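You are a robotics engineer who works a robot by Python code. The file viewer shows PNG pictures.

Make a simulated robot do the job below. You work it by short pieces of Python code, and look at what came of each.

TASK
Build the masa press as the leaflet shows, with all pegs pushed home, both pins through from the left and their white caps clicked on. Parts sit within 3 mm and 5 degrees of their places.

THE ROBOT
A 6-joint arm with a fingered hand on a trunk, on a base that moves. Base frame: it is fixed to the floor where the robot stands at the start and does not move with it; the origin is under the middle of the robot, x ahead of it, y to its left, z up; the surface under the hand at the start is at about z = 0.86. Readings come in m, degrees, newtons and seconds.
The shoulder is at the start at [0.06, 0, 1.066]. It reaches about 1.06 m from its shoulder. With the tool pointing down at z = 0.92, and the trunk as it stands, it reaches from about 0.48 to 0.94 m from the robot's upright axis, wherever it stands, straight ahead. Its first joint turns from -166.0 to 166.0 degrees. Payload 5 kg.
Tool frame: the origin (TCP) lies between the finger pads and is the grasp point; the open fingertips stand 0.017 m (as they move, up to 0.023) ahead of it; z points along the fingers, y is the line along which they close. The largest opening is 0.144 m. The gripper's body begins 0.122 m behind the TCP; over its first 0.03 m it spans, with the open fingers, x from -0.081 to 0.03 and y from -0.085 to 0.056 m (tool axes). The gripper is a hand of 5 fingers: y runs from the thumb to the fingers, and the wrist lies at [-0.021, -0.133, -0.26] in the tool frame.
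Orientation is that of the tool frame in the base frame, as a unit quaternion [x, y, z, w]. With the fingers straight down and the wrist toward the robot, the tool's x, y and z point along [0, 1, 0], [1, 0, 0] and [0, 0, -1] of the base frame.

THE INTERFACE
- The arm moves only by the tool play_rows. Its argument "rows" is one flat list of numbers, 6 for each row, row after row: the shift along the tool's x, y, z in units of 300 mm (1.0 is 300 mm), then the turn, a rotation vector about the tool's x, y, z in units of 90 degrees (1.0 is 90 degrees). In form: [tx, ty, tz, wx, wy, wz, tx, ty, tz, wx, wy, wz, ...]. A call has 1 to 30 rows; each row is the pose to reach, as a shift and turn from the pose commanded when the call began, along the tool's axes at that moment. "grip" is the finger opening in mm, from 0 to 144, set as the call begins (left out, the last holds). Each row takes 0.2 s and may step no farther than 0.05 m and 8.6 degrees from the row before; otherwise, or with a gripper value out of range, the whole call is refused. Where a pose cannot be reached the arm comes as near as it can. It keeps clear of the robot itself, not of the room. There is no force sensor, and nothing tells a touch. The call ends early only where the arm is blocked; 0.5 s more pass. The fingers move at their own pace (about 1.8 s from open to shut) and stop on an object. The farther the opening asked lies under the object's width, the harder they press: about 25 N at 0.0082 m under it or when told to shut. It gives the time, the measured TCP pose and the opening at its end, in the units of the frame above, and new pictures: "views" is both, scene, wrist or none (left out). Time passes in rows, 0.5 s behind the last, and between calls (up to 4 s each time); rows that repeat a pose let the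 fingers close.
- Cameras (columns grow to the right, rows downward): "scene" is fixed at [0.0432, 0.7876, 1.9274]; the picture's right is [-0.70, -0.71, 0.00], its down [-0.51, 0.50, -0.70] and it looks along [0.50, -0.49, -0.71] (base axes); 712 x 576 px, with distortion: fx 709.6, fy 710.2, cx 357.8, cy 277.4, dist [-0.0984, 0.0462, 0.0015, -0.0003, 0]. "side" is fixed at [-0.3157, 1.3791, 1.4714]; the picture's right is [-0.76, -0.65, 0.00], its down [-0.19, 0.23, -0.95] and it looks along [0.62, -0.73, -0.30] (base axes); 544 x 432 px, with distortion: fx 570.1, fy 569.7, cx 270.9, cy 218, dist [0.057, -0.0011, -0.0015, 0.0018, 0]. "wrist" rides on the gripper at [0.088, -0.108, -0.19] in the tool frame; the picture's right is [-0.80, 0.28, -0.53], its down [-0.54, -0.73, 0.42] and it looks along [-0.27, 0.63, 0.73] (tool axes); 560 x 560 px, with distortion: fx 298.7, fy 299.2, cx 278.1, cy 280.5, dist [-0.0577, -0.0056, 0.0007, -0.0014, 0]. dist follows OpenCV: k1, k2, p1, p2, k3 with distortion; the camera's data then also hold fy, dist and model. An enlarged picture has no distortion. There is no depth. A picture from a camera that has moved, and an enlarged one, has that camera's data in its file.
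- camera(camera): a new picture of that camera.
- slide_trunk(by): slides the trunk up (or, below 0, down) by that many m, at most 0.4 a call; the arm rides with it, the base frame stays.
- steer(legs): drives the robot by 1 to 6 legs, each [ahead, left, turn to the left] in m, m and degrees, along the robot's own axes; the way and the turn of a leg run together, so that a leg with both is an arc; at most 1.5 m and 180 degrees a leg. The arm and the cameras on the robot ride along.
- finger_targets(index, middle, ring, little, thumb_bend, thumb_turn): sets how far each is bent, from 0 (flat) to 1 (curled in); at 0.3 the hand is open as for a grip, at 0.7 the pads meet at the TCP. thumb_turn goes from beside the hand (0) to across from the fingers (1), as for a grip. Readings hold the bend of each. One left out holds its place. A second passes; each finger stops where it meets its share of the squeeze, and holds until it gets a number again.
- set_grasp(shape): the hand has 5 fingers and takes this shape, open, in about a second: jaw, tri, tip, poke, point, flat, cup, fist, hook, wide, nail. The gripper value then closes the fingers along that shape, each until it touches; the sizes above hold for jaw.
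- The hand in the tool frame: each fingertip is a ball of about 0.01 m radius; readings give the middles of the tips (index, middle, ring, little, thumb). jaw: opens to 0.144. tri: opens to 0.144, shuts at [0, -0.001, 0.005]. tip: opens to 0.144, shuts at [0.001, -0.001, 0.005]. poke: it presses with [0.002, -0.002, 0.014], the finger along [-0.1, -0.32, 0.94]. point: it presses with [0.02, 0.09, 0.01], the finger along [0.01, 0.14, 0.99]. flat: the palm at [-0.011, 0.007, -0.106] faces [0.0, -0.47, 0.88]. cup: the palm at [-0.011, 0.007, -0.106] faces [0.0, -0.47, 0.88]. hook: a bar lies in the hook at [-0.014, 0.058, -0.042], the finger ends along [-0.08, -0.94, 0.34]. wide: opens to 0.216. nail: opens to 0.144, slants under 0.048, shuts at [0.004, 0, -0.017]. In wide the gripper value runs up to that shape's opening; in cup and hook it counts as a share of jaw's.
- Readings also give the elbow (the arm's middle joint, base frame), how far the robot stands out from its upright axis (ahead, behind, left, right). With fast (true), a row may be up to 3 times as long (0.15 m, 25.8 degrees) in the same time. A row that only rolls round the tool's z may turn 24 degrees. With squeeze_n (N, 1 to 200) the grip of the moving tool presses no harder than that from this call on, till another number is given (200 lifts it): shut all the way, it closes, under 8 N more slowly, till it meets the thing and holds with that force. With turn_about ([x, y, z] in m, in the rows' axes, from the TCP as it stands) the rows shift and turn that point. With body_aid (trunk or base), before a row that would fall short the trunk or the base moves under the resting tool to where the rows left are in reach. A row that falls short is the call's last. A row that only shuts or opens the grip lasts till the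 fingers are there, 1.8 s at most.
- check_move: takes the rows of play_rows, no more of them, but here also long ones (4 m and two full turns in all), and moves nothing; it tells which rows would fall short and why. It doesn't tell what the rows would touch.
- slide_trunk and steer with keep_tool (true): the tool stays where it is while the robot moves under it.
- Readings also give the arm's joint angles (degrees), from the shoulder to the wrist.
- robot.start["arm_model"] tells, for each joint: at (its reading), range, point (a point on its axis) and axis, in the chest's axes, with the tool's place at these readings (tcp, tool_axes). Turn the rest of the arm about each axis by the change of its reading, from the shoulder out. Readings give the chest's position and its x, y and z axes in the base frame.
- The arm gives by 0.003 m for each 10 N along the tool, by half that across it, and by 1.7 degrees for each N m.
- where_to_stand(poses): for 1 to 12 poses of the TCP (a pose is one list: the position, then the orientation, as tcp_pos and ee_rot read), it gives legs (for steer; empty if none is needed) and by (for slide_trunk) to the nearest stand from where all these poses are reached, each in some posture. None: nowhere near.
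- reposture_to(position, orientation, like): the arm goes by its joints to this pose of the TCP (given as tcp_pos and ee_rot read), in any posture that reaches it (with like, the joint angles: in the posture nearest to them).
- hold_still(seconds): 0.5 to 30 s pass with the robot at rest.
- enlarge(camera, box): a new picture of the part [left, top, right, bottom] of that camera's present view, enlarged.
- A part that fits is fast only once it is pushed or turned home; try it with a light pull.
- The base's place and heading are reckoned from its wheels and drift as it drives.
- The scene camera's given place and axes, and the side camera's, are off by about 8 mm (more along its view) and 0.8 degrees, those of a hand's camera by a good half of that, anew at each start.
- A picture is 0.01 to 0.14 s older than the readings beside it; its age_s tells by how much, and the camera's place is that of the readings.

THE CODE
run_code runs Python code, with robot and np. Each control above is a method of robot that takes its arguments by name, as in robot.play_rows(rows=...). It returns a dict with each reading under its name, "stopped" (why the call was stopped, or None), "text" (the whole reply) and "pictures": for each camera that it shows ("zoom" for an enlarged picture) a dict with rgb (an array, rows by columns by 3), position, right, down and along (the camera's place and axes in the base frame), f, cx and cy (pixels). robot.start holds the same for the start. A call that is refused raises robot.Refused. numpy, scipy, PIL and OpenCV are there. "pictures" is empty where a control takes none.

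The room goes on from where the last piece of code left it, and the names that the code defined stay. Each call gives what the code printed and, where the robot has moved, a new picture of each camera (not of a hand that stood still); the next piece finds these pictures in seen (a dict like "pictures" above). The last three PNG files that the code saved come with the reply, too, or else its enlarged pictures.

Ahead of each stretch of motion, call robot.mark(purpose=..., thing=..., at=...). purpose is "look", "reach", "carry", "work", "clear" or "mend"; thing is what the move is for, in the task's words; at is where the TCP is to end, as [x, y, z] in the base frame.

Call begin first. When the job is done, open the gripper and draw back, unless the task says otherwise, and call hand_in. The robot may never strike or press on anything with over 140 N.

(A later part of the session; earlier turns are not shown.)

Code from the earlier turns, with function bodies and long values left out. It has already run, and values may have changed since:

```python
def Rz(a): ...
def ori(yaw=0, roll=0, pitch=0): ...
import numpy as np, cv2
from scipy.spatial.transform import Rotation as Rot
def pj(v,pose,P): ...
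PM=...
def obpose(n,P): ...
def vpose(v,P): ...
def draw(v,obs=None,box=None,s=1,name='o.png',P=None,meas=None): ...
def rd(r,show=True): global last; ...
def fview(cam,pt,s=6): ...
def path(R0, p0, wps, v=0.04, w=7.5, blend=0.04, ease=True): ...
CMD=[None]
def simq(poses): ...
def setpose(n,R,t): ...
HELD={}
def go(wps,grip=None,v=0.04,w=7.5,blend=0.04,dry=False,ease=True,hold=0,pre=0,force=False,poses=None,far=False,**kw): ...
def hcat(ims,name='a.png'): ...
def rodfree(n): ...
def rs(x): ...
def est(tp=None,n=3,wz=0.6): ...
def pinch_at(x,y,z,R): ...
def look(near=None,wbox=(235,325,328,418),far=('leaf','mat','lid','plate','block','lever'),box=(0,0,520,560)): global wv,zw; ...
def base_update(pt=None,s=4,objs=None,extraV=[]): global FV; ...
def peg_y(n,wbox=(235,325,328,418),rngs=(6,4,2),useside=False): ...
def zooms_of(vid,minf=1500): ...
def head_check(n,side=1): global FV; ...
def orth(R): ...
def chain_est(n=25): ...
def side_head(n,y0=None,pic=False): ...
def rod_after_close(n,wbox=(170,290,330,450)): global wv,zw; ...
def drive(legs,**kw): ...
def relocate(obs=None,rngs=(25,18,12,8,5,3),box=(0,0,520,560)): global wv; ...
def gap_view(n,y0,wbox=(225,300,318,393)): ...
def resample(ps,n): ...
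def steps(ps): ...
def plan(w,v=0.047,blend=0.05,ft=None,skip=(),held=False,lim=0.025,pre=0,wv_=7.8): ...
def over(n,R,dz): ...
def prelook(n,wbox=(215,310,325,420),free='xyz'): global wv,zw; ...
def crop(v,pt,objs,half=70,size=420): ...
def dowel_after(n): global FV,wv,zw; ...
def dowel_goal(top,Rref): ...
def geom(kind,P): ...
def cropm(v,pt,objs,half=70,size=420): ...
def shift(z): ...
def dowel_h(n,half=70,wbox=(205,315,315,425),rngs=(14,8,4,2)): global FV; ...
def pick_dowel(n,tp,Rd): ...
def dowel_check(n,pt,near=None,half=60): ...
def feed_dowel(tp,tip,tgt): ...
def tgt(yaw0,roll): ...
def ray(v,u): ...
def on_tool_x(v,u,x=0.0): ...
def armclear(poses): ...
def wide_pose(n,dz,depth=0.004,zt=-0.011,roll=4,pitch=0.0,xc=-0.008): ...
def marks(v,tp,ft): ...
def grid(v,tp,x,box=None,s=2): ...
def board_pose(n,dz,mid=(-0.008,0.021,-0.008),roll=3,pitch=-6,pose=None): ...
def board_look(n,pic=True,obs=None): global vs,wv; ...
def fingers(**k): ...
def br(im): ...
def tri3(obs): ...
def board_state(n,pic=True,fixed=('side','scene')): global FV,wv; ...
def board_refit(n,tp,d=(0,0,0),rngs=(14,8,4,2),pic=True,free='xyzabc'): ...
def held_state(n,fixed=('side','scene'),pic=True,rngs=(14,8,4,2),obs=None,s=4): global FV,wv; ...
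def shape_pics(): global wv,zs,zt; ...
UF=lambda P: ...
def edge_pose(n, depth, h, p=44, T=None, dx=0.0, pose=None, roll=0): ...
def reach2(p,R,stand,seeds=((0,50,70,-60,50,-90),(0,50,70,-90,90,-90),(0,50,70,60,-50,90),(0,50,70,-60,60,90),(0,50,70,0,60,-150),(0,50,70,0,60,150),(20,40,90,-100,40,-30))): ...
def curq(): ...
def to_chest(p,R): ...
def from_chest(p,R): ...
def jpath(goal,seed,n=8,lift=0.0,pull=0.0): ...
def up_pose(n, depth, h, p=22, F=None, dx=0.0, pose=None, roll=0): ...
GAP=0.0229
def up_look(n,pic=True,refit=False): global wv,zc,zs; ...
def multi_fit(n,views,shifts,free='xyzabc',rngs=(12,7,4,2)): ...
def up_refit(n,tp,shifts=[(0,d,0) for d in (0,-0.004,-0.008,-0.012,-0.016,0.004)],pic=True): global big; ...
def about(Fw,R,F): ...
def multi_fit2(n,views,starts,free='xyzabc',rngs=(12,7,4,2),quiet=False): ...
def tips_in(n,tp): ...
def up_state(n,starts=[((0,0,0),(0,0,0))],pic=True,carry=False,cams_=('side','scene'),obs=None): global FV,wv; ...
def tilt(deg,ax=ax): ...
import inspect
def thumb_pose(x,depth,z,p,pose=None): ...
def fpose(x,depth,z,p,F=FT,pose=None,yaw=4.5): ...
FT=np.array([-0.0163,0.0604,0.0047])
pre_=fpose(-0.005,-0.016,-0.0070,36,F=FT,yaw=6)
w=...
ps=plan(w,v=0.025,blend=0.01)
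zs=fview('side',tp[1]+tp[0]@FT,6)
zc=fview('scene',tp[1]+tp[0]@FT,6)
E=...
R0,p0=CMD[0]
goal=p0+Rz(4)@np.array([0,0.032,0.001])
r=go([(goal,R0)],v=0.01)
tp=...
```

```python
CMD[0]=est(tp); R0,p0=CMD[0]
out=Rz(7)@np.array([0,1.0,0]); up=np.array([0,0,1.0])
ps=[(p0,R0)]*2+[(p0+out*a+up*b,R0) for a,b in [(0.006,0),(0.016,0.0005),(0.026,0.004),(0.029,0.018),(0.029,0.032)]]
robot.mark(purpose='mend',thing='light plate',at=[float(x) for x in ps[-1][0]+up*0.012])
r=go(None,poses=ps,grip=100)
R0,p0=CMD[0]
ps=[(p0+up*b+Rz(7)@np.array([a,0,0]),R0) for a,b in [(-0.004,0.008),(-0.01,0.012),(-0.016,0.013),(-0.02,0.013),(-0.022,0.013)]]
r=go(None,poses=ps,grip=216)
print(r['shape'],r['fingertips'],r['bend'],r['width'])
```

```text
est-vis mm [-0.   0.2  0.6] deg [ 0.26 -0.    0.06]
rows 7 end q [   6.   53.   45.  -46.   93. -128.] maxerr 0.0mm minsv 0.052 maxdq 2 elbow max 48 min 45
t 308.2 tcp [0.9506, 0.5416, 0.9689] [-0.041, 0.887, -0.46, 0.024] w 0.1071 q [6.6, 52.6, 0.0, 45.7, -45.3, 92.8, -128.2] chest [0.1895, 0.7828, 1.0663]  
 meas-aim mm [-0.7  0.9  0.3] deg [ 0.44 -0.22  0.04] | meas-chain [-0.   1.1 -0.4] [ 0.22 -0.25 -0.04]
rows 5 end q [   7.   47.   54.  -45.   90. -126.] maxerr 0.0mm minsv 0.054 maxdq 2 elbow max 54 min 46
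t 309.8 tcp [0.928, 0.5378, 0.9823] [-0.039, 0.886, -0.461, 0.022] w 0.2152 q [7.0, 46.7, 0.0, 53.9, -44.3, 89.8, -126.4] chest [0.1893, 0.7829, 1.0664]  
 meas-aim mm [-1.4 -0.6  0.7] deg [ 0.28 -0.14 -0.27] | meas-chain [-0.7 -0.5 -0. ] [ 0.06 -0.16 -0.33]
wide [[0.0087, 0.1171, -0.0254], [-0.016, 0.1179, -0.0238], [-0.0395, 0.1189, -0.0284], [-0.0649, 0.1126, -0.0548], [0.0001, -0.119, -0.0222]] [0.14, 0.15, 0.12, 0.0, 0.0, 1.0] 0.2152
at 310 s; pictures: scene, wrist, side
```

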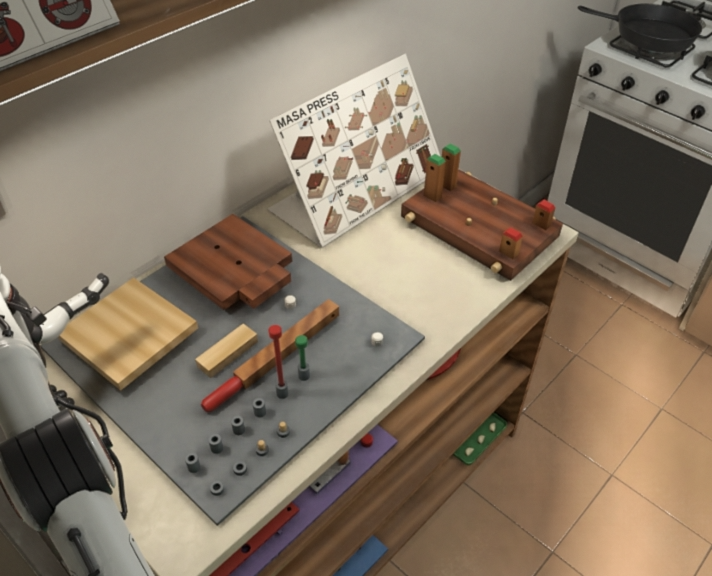

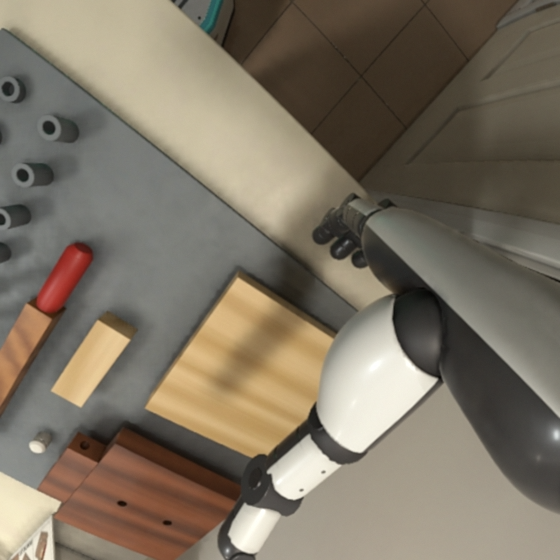

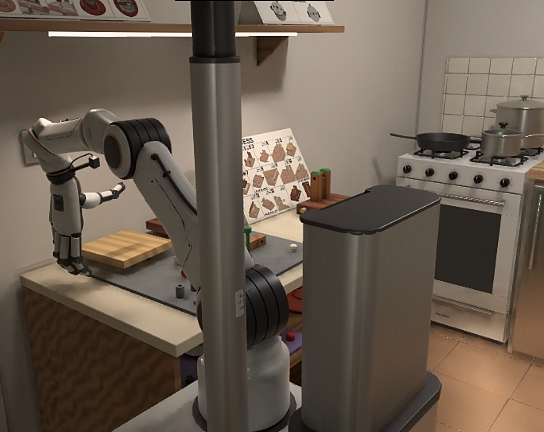

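```python
r=fingers(index=0.42,middle=0.42,ring=0.41,little=0.35,thumb_bend=0.74)
Rq,tq=obpose('plate',PM); setpose('plate',Rz(7.1),np.array([0.985,0.4755,0.8877]))
tp=up_state('plate',starts=[((0,0,0),(0,0,0)),((0,0.003,0),(0,0,0))]); HELD.clear()
```

```text
t 311.0 tcp [0.928, 0.5378, 0.9821] [-0.039, 0.886, -0.461, 0.022] w 0.1189 q [7.0, 46.8, 0.0, 53.9, -44.4, 89.8, -126.4] chest [0.1894, 0.7829, 1.0664]  
[[0.0107, 0.101, -0.0096], [-0.016, 0.0993, -0.0052], [-0.0409, 0.0937, -0.01], [-0.0671, 0.0961, -0.0376], [-0.0138, -0.0302, 0.0068]] [0.23, 0.24, 0.25, 0.14, 0.32, 1.0] 0.1189
w113 he_t [ 0.0859 -0.1079 -0.1891] he_R diff [-0.0515 -0.0573 -0.0048]
 view w113 n 446 med|r| 0.37 out% 3
 vis-read mm [ 1.5  1.5 -0.5] deg [0.01 0.03 0.23] sd [np.float64(0.09), np.float64(0.06), np.float64(0.12)]
 view w113 n 68 med|r| 0.39 out% 1
 view side144 n 47 med|r| 0.2 out% 0
 view scene144 n 78 med|r| 0.24 out% 0
 t [0.9852 0.4765 0.8876] rot [-0.03  0.01  6.95] z [0.0001 0.0005 1.    ]
tips in board frame [[-52.6, 151.9, 13.1], [-25.9, 147.1, 12.1], [-1.0, 147.6, 19.5], [25.4, 171.3, 33.4], [-29.2, 62.9, 111.1]]
held plate t [-0.0433  0.0248  0.1219] axes [[-1.0, 0.008, -0.007], [0.01, 0.575, -0.818], [-0.003, -0.818, -0.575]]
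at 311 s; pictures: scene, wrist, side, b.png
```

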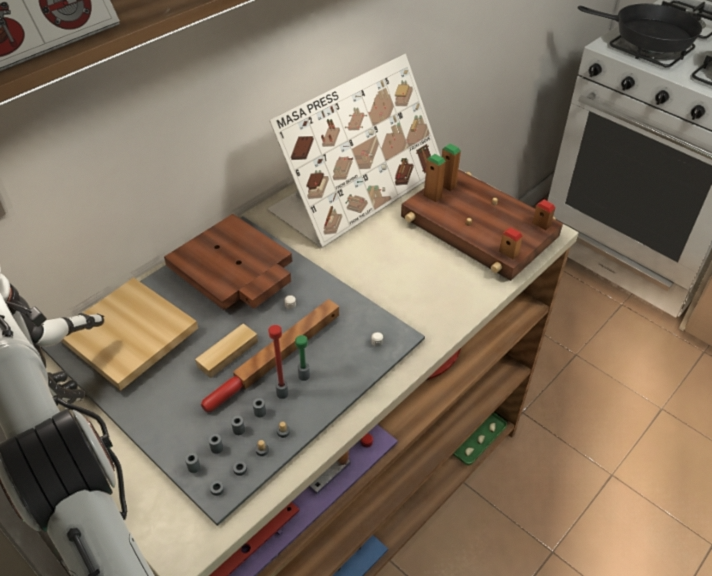

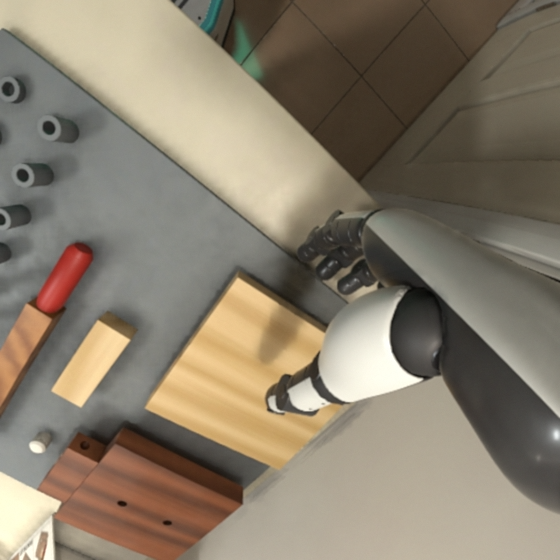

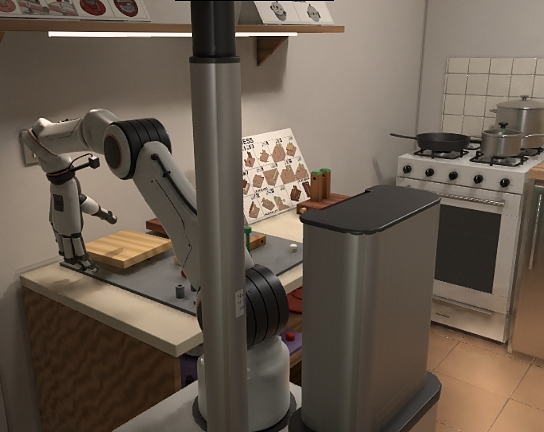

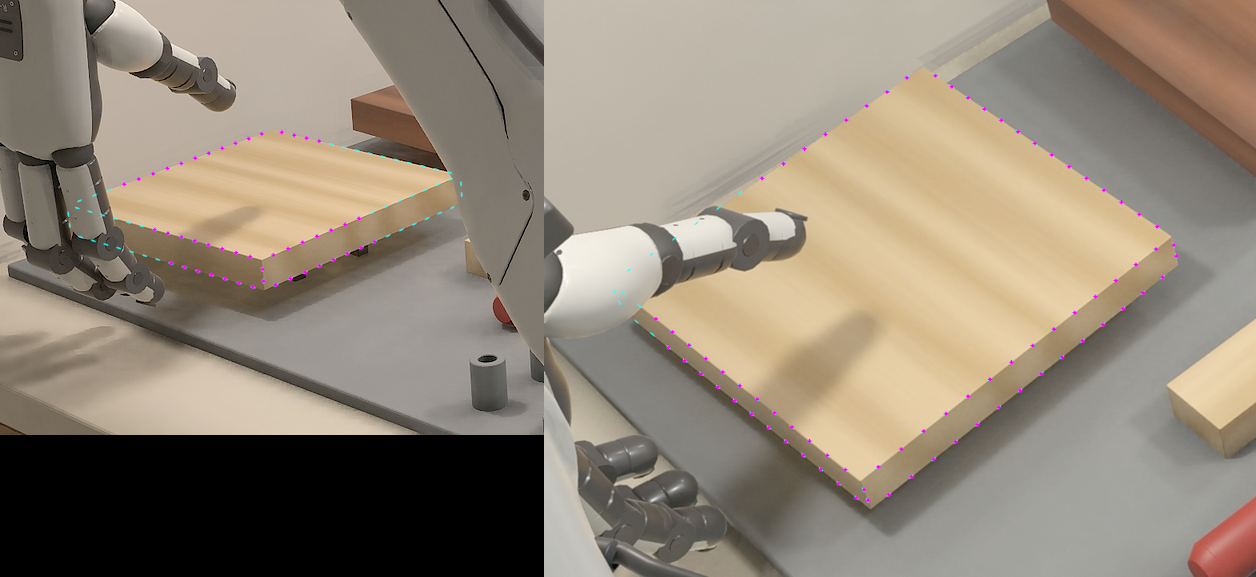

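```python
CMD[0]=est(tp); R0,p0=CMD[0]
g=fpose(-0.027,-0.020,0.022,36,F=FT,yaw=6.5); print(g[0]-p0)
robot.mark(purpose='reach',thing='light plate',at=[float(x) for x in fpose(-0.027,0.03,0,18,F=FT,yaw=6.5)[0]])
r=go([g],v=0.005)
print(r['fingertips'],r['bend'])
```

```text
est-vis mm [-0.1 -0.5 -0.1] deg [-0.17  0.05  0.  ]
[-0.0004 -0.0021 -0.0166]
rows 5 end q [   7.   48.   55.  -43.   88. -126.] maxerr 0.0mm minsv 0.065 maxdq 1 elbow max 55 min 54
t 312.5 tcp [0.9283, 0.5354, 0.9662] [-0.043, 0.89, -0.453, 0.021] w 0.0519 q [7.6, 47.5, 0.0, 54.7, -42.9, 88.1, -126.4] chest [0.1894, 0.7829, 1.0664]  
 meas-aim mm [-0.6 -1.3  1.2] deg [0.07 0.1  0.01] | meas-chain [ 0.  -0.7  0.5] [-0.03  0.03 -0.05]
[[0.0086, 0.0602, 0.0054], [-0.0162, 0.0606, 0.004], [-0.039, 0.0639, 0.0], [-0.0603, 0.0731, -0.0233], [-0.0091, -0.0037, 0.0007]] [0.42, 0.42, 0.41, 0.35, 0.75, 1.0]
at 312 s; pictures: scene, wrist, side
```

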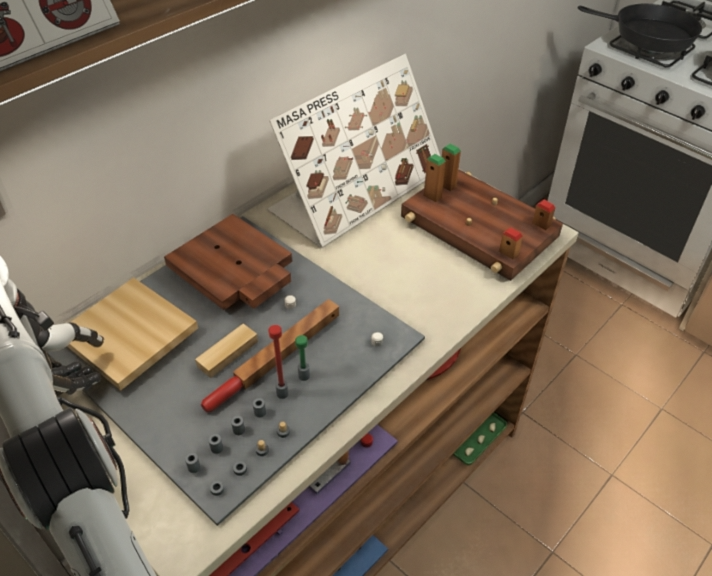

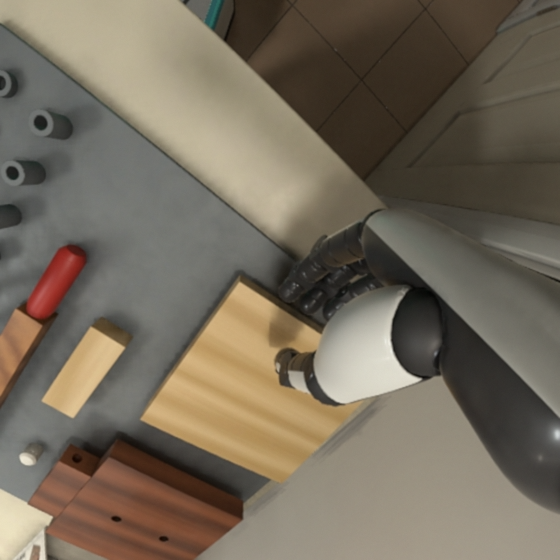

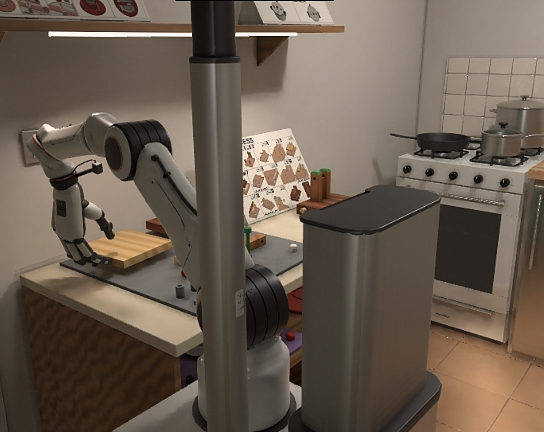

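```python
tp=up_state('plate',pic=False); HELD.clear()
CMD[0]=est(tp); R0,p0=CMD[0]
FT=np.array([-0.0162,0.0606,0.0045])
PL=obpose('plate',PM)
seq=[(-19,36,36),(-17,23,36),(-13,15,36),(-6,13.3,36),(2,13.2,36),(6,15.5,31.5),(10,18.5,26),(16,20.7,21),(25,21.7,19),(35,22.5,17),(43,23.2,15.5)]
E=[fpose(-0.027,d/1000,h/1000-GAP,p,F=FT,yaw=6,pose=PL) for d,h,p in seq]
print(steps(E),simq(E)[0], (E[-1][0]+E[-1][1]@FT))
r=go(None,poses=E)
print(r['fingertips'],r['bend'])
tp=up_state('plate',starts=[((0,0,0.003),(6,0,0)),((0,-0.008,0.002),(6,0,0)),((0,-0.014,0.002),(7,0,0)),((0,-0.014,0.002),(7,0,2)),((0,-0.022,0.001),(7,0,2))]); HELD.clear()
```

```text
w114 he_t [ 0.0872 -0.1073 -0.1892] he_R diff [0.0768 0.1004 0.0403]
 view w114 n 395 med|r| 0.39 out% 2
 vis-read mm [ 0.7  0.5 -1.2] deg [-0.11 -0.02  0.14] sd [np.float64(0.09), np.float64(0.06), np.float64(0.11)]
 view w114 n 67 med|r| 0.32 out% 1
 view side145 n 36 med|r| 0.25 out% 0
 view scene145 n 73 med|r| 0.31 out% 0
 t [0.9853 0.4764 0.8876] rot [-0.04  0.01  6.94] z [0.0002 0.0008 1.    ]
tips in board frame [[-52.1, 113.7, 21.8], [-27.3, 114.9, 22.3], [-4.5, 120.0, 21.9], [16.9, 144.1, 28.1], [-34.5, 79.8, 76.2]]
held plate t [-0.0441  0.0111  0.1099] axes [[-1.0, 0.002, -0.005], [0.005, 0.588, -0.809], [0.001, -0.809, -0.588]]
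 est-vis mm [-0.1  0.4 -0. ] deg [-0.01 -0.04 -0.08]
(array([ 9., 13.,  9.,  7.,  8.,  5.,  6.,  4.,  7.,  8.,  7.]), array([0.6, 0. , 0. , 0. , 0. , 4.5, 5.5, 5. , 2. , 2. , 1.5])) rows 11 end q [   4.   50.   62.  -63.   78. -107.] maxerr 0.0mm minsv 0.066 maxdq 6 elbow max 62 min 54 [0.9522 0.5248 0.8879]
rows 11 end q [   4.   50.   62.  -63.   78. -107.] maxerr 0.0mm minsv 0.066 maxdq 6 elbow max 62 min 54
t 315.2 tcp [0.9334, 0.4947, 0.9527] [-0.035, 0.796, -0.604, 0.026] w 0.0469 q [4.3, 49.4, 0.0, 62.2, -62.9, 78.5, -106.9] chest [0.1894, 0.7829, 1.0663]  
 meas-aim mm [-0.2  0.8  1.4] deg [0.14 0.07 0.02] | meas-chain [0.4 0.9 0.6] [-0.02  0.05  0.02]
[[0.0085, 0.0621, 0.0058], [-0.015, 0.0599, 0.0082], [-0.039, 0.0639, 0.0], [-0.0603, 0.0731, -0.0233], [-0.0075, 0.0023, -0.0008]] [0.41, 0.41, 0.41, 0.35, 0.76, 1.0]
w115 he_t [ 0.0871 -0.1076 -0.1876] he_R diff [ 0.1386  0.1559 -0.0135]
 view w115 n 741 med|r| 0.42 out% 2
 vis-read mm [ 0.3 -0.5 -1.3] deg [-0.16 -0.02  0.16] sd [np.float64(0.05), np.float64(0.04), np.float64(0.06)]
 view w115 n 21 med|r| 0.09 out% 0
 view side146 n 25 med|r| 0.17 out% 0
 view scene146 n 62 med|r| 0.14 out% 0
 t [0.986  0.4614 0.89  ] rot [ 6.33 -0.41 14.17] z [ 0.0064 -0.11    0.9939]
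tips in board frame [[-41.8, 71.8, -10.7], [-18.9, 65.8, -9.1], [6.0, 71.1, -11.9], [30.5, 92.4, -17.4], [-26.0, 66.5, 49.2]]
held plate t [-0.0429  0.0408  0.0685] axes [[-0.99, 0.016, -0.139], [0.14, 0.159, -0.977], [0.006, -0.987, -0.159]]
at 315 s; pictures: scene, wrist, side, b.png
```

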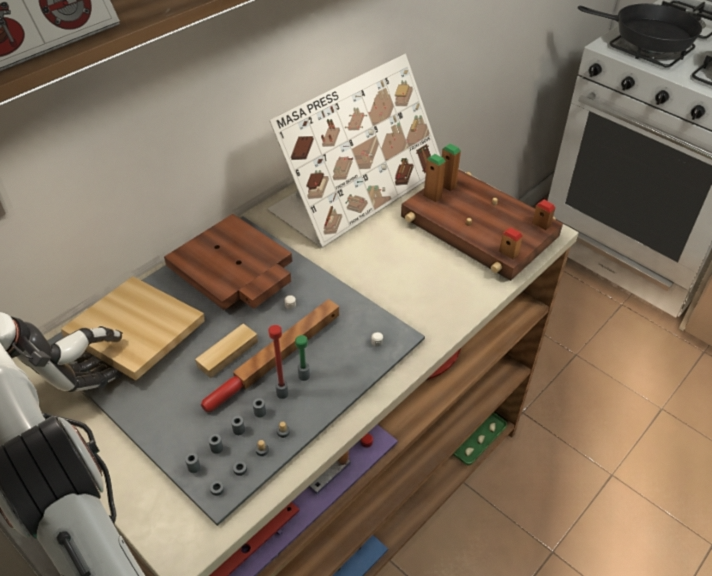

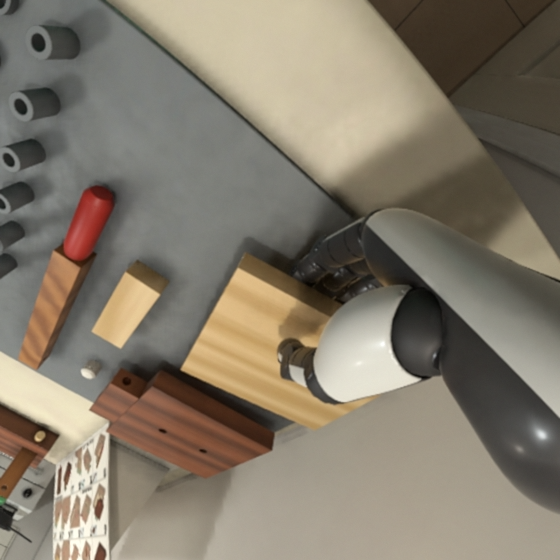

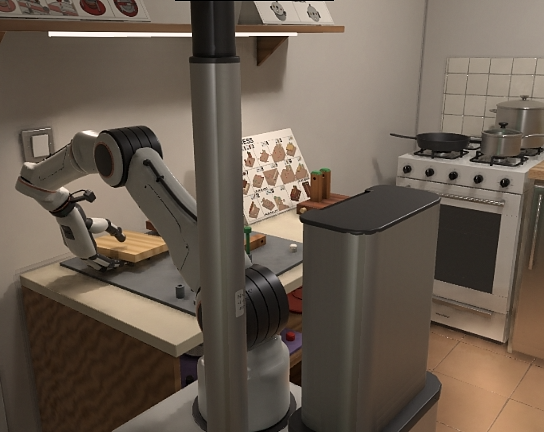

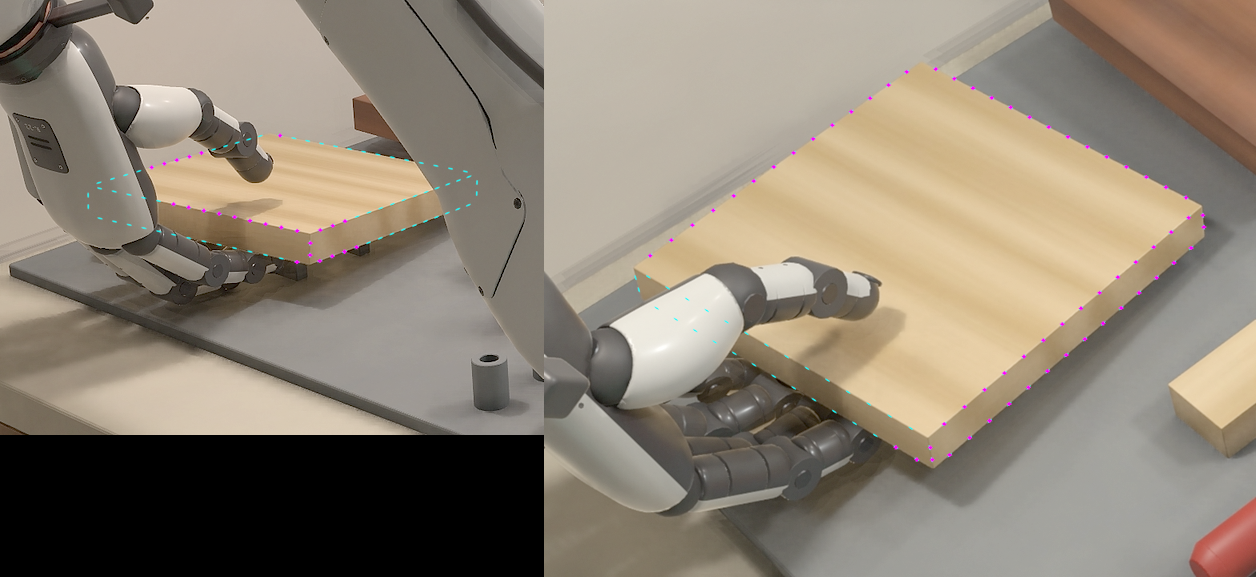

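```python
pt=tp[1]+tp[0]@np.array([0.0,0.06,-0.02])
zs=fview('side',pt,6); zc=fview('scene',pt,6)
import cv2
def up2(v,c=None,s=2,h=140):
    a=br(v['rgb'] if isinstance(v,dict) else v); H,W=a.shape[:2]; c=c or (W//2,H//2)
    return cv2.resize(np.ascontiguousarray(a[max(c[1]-h,0):c[1]+h,max(c[0]-h-40,0):c[0]+h+40]),None,fx=s,fy=s,interpolation=cv2.INTER_CUBIC)
hcat([up2(zs,s=2.4,h=100),up2(zc,s=1.6,h=190)],'b.png')
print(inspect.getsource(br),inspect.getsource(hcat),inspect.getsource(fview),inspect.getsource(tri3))
```

```text
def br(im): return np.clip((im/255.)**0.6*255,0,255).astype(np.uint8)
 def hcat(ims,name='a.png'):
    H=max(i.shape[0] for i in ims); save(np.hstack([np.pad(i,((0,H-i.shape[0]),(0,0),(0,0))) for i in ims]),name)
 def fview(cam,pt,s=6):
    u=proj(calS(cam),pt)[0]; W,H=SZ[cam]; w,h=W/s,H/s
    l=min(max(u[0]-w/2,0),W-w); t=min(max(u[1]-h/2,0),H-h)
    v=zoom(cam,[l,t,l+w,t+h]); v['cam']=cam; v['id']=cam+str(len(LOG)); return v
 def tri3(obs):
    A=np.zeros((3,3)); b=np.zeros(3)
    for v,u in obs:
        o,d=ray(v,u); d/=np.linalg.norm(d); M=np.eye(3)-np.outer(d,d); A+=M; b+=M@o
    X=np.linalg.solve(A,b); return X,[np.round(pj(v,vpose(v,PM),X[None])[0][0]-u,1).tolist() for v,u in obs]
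at 315 s; pictures: b.png
```

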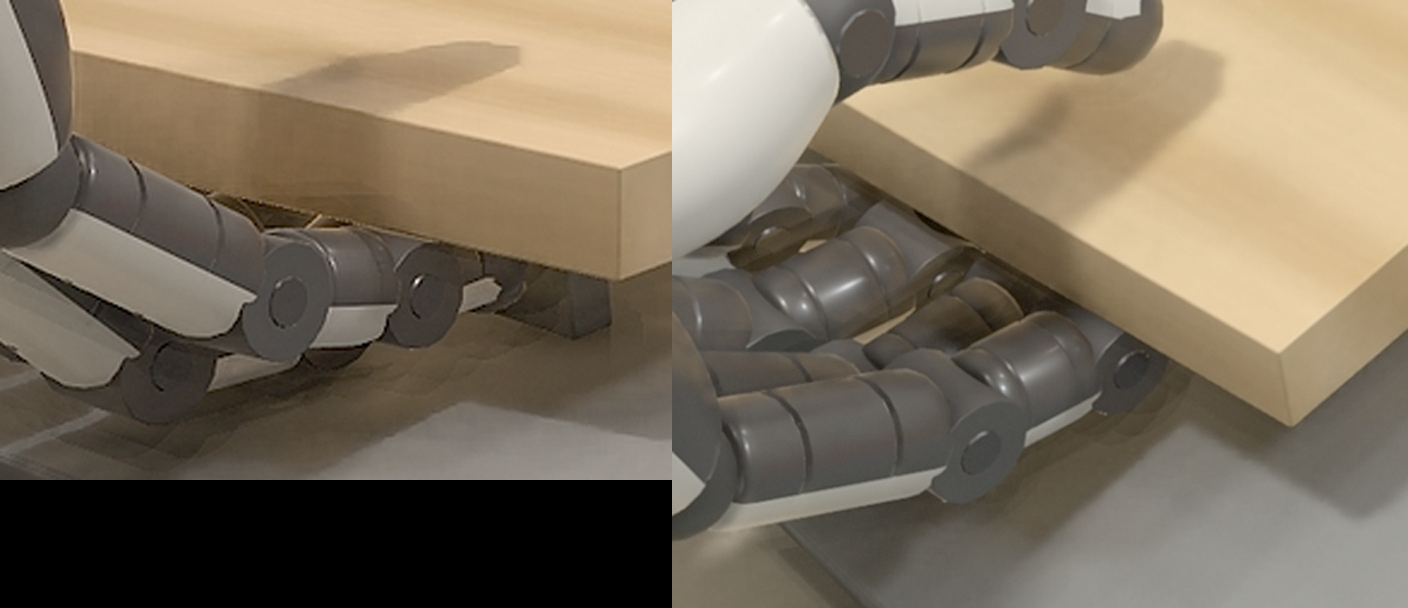

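```python
r=fingers(index=0.385,middle=0.415,ring=0.435)
CMD[0]=est(tp); R0,p0=CMD[0]
F0=p0+R0@FT; print(F0)
R1=Rz(8)@ori(90,0,-(90-14))
F1=F0+np.array([0.004,-0.0075,0.001])
E=path(R0,p0,[(F1-R1@FT,R1)],v=0.0035,ease=False)
r=go(None,poses=E)
print(r['fingertips'],r['bend'])
tp=up_state('plate',starts=[((0,0,0),(0,0,0)),((0,-0.003,0),(1,0,0)),((0.002,-0.007,0),(1,0,-1))]); HELD.clear()
print((np.array(last['fingertips'])@tp[0].T+tp[1]).round(4))
```

```text
t 316.5 tcp [0.9337, 0.4944, 0.953] [-0.035, 0.795, -0.605, 0.026] w 0.0508 q [4.3, 49.4, 0.0, 62.1, -62.8, 78.5, -107.0] chest [0.1894, 0.7829, 1.0664]  
[[0.0087, 0.0657, 0.0057], [-0.0166, 0.0625, 0.0054], [-0.0378, 0.0615, -0.0016], [-0.0603, 0.0731, -0.0233], [-0.0073, 0.0028, -0.0019]] [0.39, 0.42, 0.42, 0.35, 0.76, 1.0] 0.0508
 est-vis mm [-0.1 -0.1  0.1] deg [ 0.08 -0.04 -0.1 ]
[0.9522 0.5251 0.888 ]
rows 3 end q [   4.   49.   63.  -64.   76. -106.] maxerr 0.0mm minsv 0.077 maxdq 1 elbow max 63 min 63
t 317.6 tcp [0.9375, 0.4888, 0.9533] [-0.05, 0.79, -0.61, 0.037] w 0.0508 q [4.5, 48.8, 0.0, 63.5, -63.3, 76.2, -107.0] chest [0.1891, 0.7832, 1.0664]  
 meas-aim mm [-0.2  1.1  0.5] deg [0.66 0.25 0.15] | meas-chain [ 0.4  1.4 -0.1] [0.56 0.23 0.23]
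[[0.0087, 0.0657, 0.0057], [-0.0168, 0.0613, 0.0044], [-0.0389, 0.0571, 0.0014], [-0.0603, 0.0731, -0.0233], [-0.0073, 0.0028, -0.0019]] [0.39, 0.41, 0.44, 0.35, 0.76, 1.0]
w116 he_t [ 0.0879 -0.1082 -0.1894] he_R diff [0.0364 0.2279 0.0593]
 view w116 n 656 med|r| 0.5 out% 2
 vis-read mm [ 0.3  0.4 -0.2] deg [-0.09 -0.1   0.06] sd [np.float64(0.06), np.float64(0.04), np.float64(0.06)]
 view w116 n 18 med|r| 0.13 out% 0
 view side148 n 23 med|r| 0.26 out% 0
 view scene148 n 63 med|r| 0.12 out% 0
 t [0.9861 0.4596 0.8901] rot [ 6.96 -0.42 13.75] z [ 0.0073 -0.1208  0.9926]
tips in board frame [[-39.8, 67.1, -13.1], [-14.3, 65.3, -8.8], [8.0, 65.5, -4.5], [31.7, 89.9, -17.3], [-23.2, 64.6, 50.1]]
held plate t [-0.0373  0.0439  0.0662] axes [[-0.995, 0.002, -0.098], [0.098, 0.134, -0.986], [0.011, -0.991, -0.133]]
[[0.9314 0.5164 0.8843]
 [0.9566 0.5202 0.8888]
 [0.9782 0.5252 0.8936]
 [0.9954 0.5559 0.8843]
 [0.9485 0.5103 0.947 ]]
at 318 s; pictures: scene, wrist, side, b.png
```

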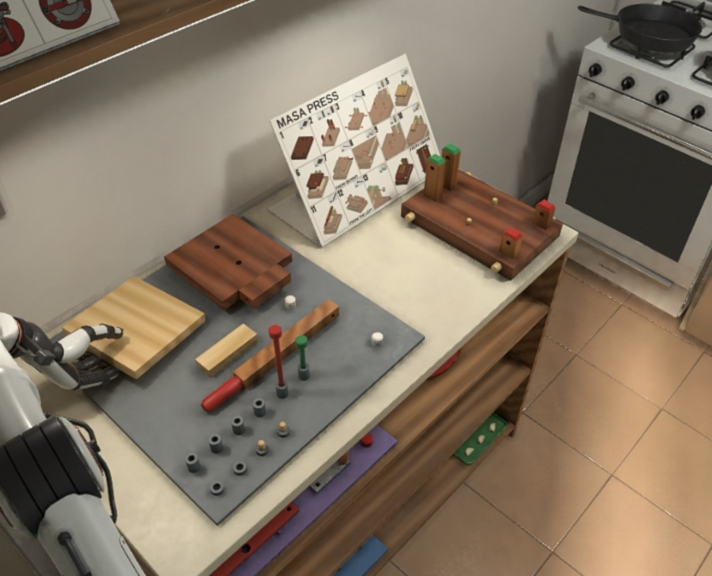

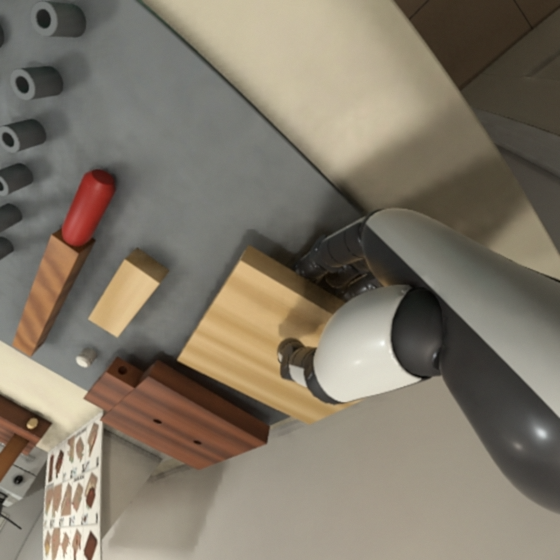

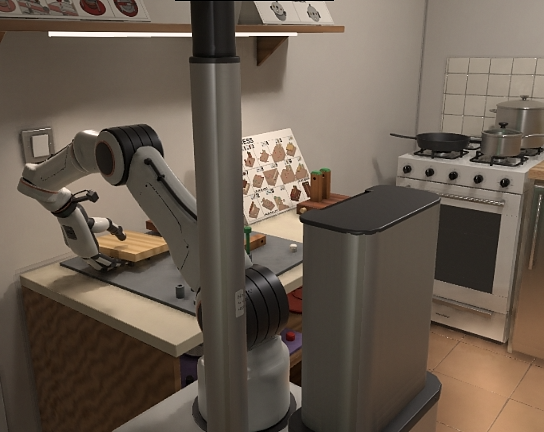

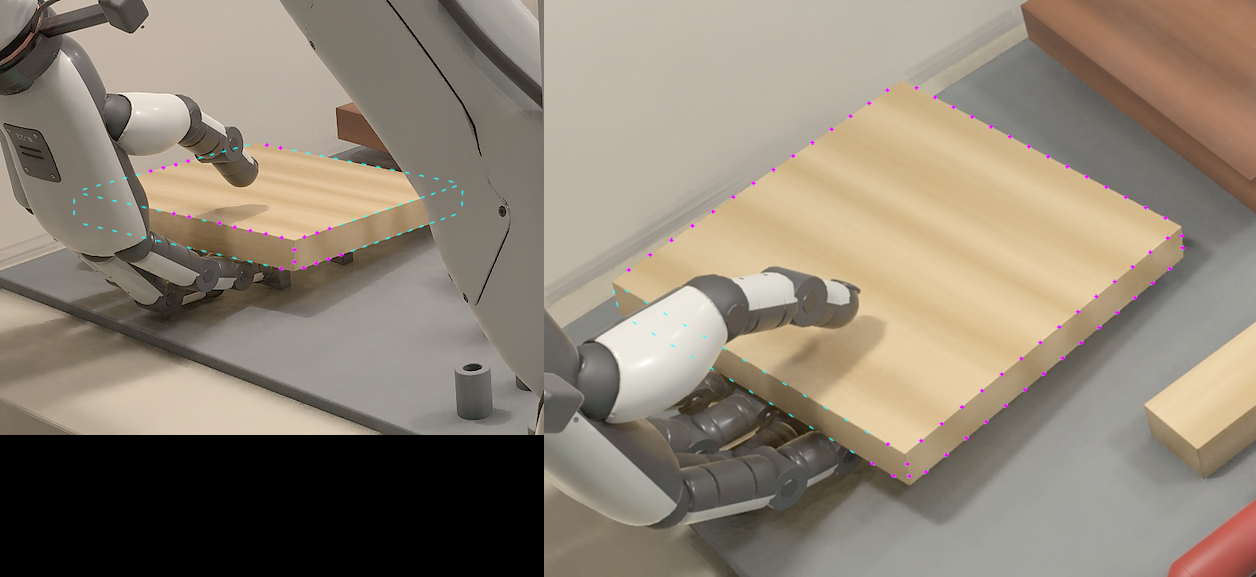

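```python
rr=robot.camera(camera='wrist'); print(rr['text'][:900])
pt=tp[1]+tp[0]@np.array([-0.02,0.06,-0.01])
zs=fview('side',pt,6); zc=fview('scene',pt,6)
Xt=np.array(last['fingertips'])@tp[0].T+tp[1]
ims=[]
for v in (zs,zc):
    im=br(draw(v,['plate'],name=None)).copy()
    for u in pj(v,vpose(v,PM),Xt)[0]: cv2.circle(im,(int(u[0]),int(u[1])),2,(255,0,0),-1)
    ims.append(im)
hcat([cv2.resize(ims[0][130:300,130:400],None,fx=3,fy=3,interpolation=cv2.INTER_CUBIC),cv2.resize(ims[1][130:450,150:520],None,fx=1.7,fy=1.7,interpolation=cv2.INTER_CUBIC)],'b.png')
```

```text
taken
at 318 s; pictures: b.png
```

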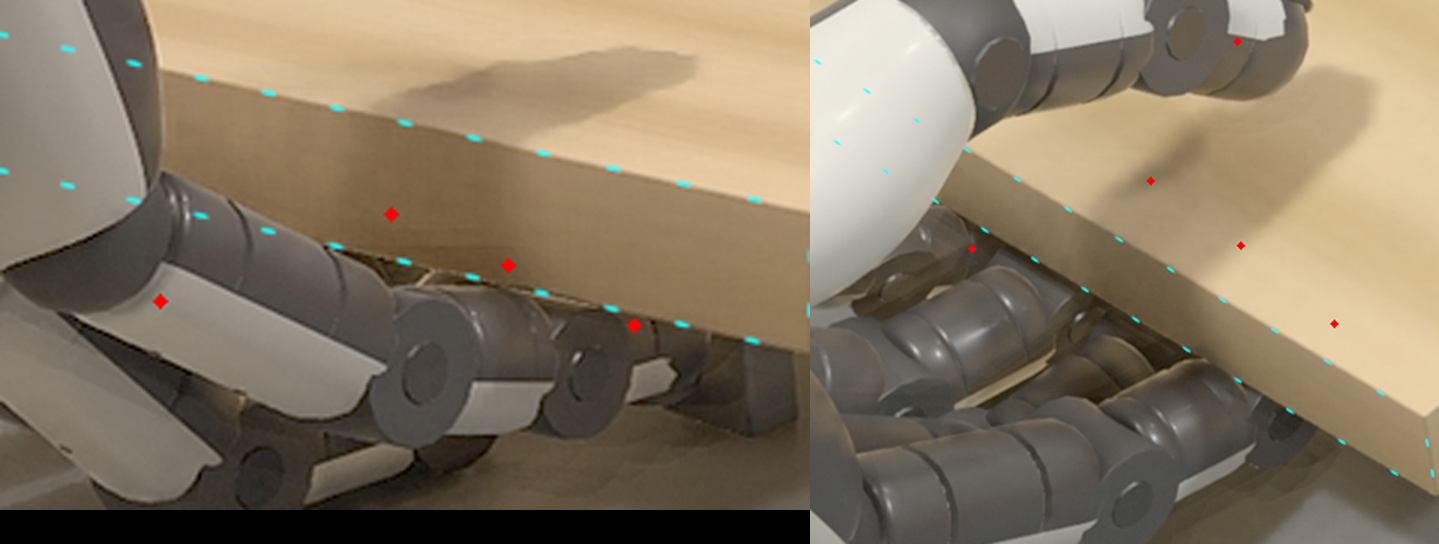

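```python
r=fingers(index=0.412,middle=0.415,ring=0.415,thumb_bend=0.89)
tp=up_state('plate',starts=[((0,0,0),(0,0,0)),((0,0,0),(2,0,0)),((0,0,0),(-2,0,0))]); HELD.clear()
```

```text
t 319.0 tcp [0.9365, 0.49, 0.9529] [-0.048, 0.792, -0.607, 0.036] w 0.0328 q [4.5, 48.9, 0.0, 63.4, -63.0, 76.2, -107.0] chest [0.1893, 0.7833, 1.0663]  
[[0.0088, 0.0624, 0.0049], [-0.0156, 0.0612, 0.005], [-0.0388, 0.061, 0.0001], [-0.0603, 0.0731, -0.0233], [-0.0124, 0.0237, -0.0154]] [0.41, 0.42, 0.42, 0.35, 0.96, 0.99] 0.0328
w117 he_t [ 0.0862 -0.1073 -0.1889] he_R diff [ 0.1421  0.0104 -0.0129]
 view w117 n 637 med|r| 0.37 out% 1
 vis-read mm [ 1.2 -0.4 -1.3] deg [-0.21 -0.05  0.21] sd [np.float64(0.06), np.float64(0.04), np.float64(0.06)]
 view w117 n 23 med|r| 0.15 out% 0
 view side149 n 24 med|r| 0.15 out% 0
 view scene149 n 63 med|r| 0.15 out% 0
 t [0.9859 0.4586 0.8895] rot [ 5.96 -0.37 13.73] z [ 0.006  -0.1037  0.9946]
tips in board frame [[-39.5, 69.1, -9.7], [-15.2, 66.4, -8.7], [8.3, 68.9, -8.0], [32.1, 91.7, -16.5], [-16.6, 80.9, 31.5]]
held plate t [-0.0372  0.0423  0.0674] axes [[-0.995, 0.006, -0.099], [0.099, 0.156, -0.983], [0.01, -0.988, -0.155]]
at 319 s; pictures: scene, wrist, side, b.png
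```

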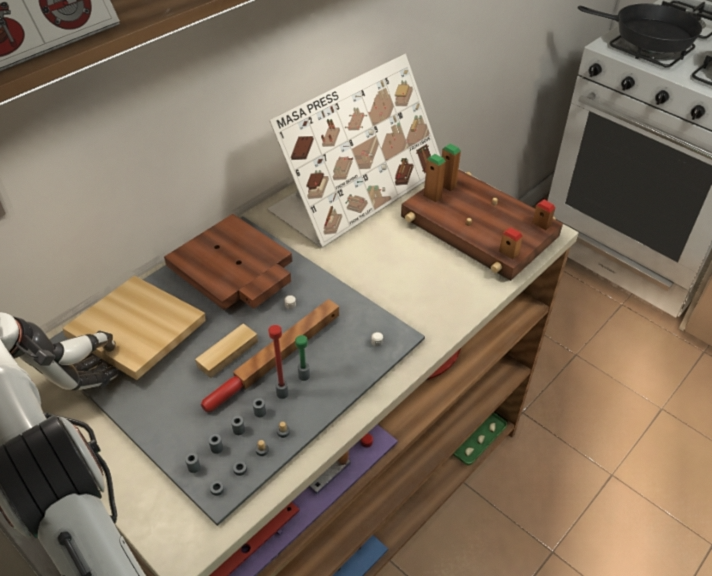

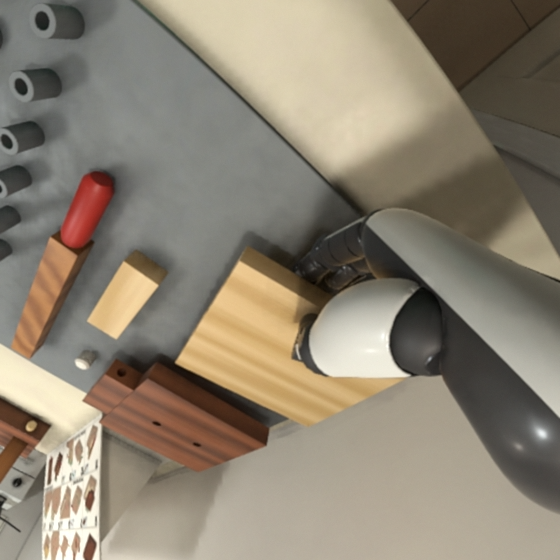

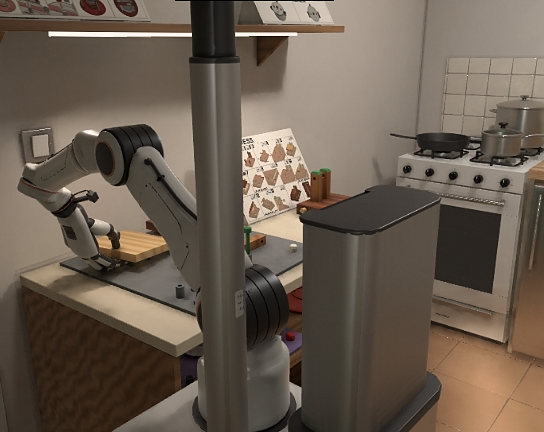

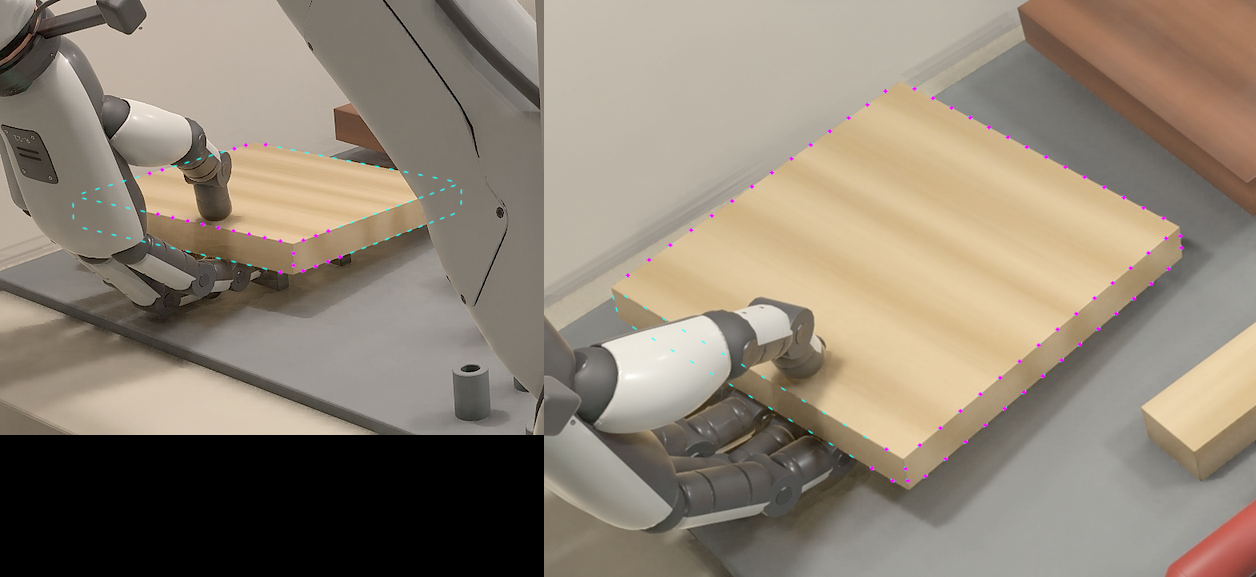

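```python
CMD[0]=est(tp); R0,p0=CMD[0]
FT=np.array([-0.0156,0.0612,0.005])
F0=p0+R0@FT
axp=Rz(13.7)@np.array([1.0,0,0])
def pit(R,deg,a=None): return Rot.from_rotvec(-np.radians(deg)*(axp if a is None else a)).as_matrix()@R
R1=pit(R0,15); print(R0[:,2],R1[:,2])
F1=F0+np.array([-0.0005,0.004,0.012])
E=path(R0,p0,[(F1-R1@FT,R1)],v=0.01,w=4,ease=True)
E=[(F0+(F1-F0)*u-pit(R0,15*u)@FT,pit(R0,15*u)) for u in (0.1,0.3,0.55,0.8,0.95,1.0)]
robot.mark(purpose='carry',thing='light plate',at=[float(x) for x in E[-1][0]])
r=go(None,poses=E)
print(r['fingertips'],r['bend'])
tp=up_state('plate',starts=[((0,0.004,0.003),(7,0,0)),((0,0.004,0.006),(4,0,0)),((0,0.004,0.011),(0,0,0)),((0,0.004,0.016),(-4,0,0)),((0,0.004,0.022),(-8,0,0))])
```

```text
est-vis mm [ 0.  -0.8  0.8] deg [-0.37 -0.06 -0.01]
[ 0.1363 -0.9584 -0.2506] [ 0.1439 -0.9896  0.0073]
rows 6 end q [ -1.  49.  70. -82.  78. -90.] maxerr 0.0mm minsv 0.080 maxdq 5 elbow max 70 min 64
t 320.7 tcp [0.9336, 0.5072, 0.9652] [0.033, -0.704, 0.708, -0.055] w 0.0391 q [-0.6, 48.9, 0.0, 70.7, -82.3, 77.5, -89.6] chest [0.1893, 0.7831, 1.0664]  
 meas-aim mm [-0.1 -1.2  0.6] deg [ 0.06 -0.35 -0.13] | meas-chain [ 0.5  0.  -0.4] [ 0.37 -0.17  0.04]
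[[0.0079, 0.062, 0.005], [-0.0155, 0.0626, 0.0054], [-0.0385, 0.0643, -0.0009], [-0.0613, 0.069, -0.0211], [0.0089, 0.0088, -0.0054]] [0.41, 0.41, 0.4, 0.39, 0.78, 0.99]
w118 he_t [ 0.0883 -0.1097 -0.1899] he_R diff [0.0568 0.1637 0.1218]
 view w118 n 1005 med|r| 0.38 out% 5
 vis-read mm [0.  0.1 0.6] deg [-0.1  -0.05  0.19] sd [np.float64(0.05), np.float64(0.05), np.float64(0.06)]
 view w118 n 10 med|r| 1.63 out% 40
 view side150 n 7 med|r| 1.15 out% 14
 view scene150 n 22 med|r| 0.5 out% 5
 t [0.9824 0.4638 0.894 ] rot [12.85 -0.35 11.9 ] z [ 0.017  -0.2215  0.975 ]
tips in board frame [[-38.0, 63.6, -7.3], [-14.7, 61.7, -7.4], [8.7, 66.1, -10.2], [32.6, 83.3, -19.1], [-38.5, 86.0, 42.1]]
held plate t [-0.0338  0.0697  0.0662] axes [[-0.998, 0.001, -0.059], [0.058, -0.231, -0.971], [-0.015, -0.973, 0.23]]
at 321 s; pictures: scene, wrist, side, b.png
```

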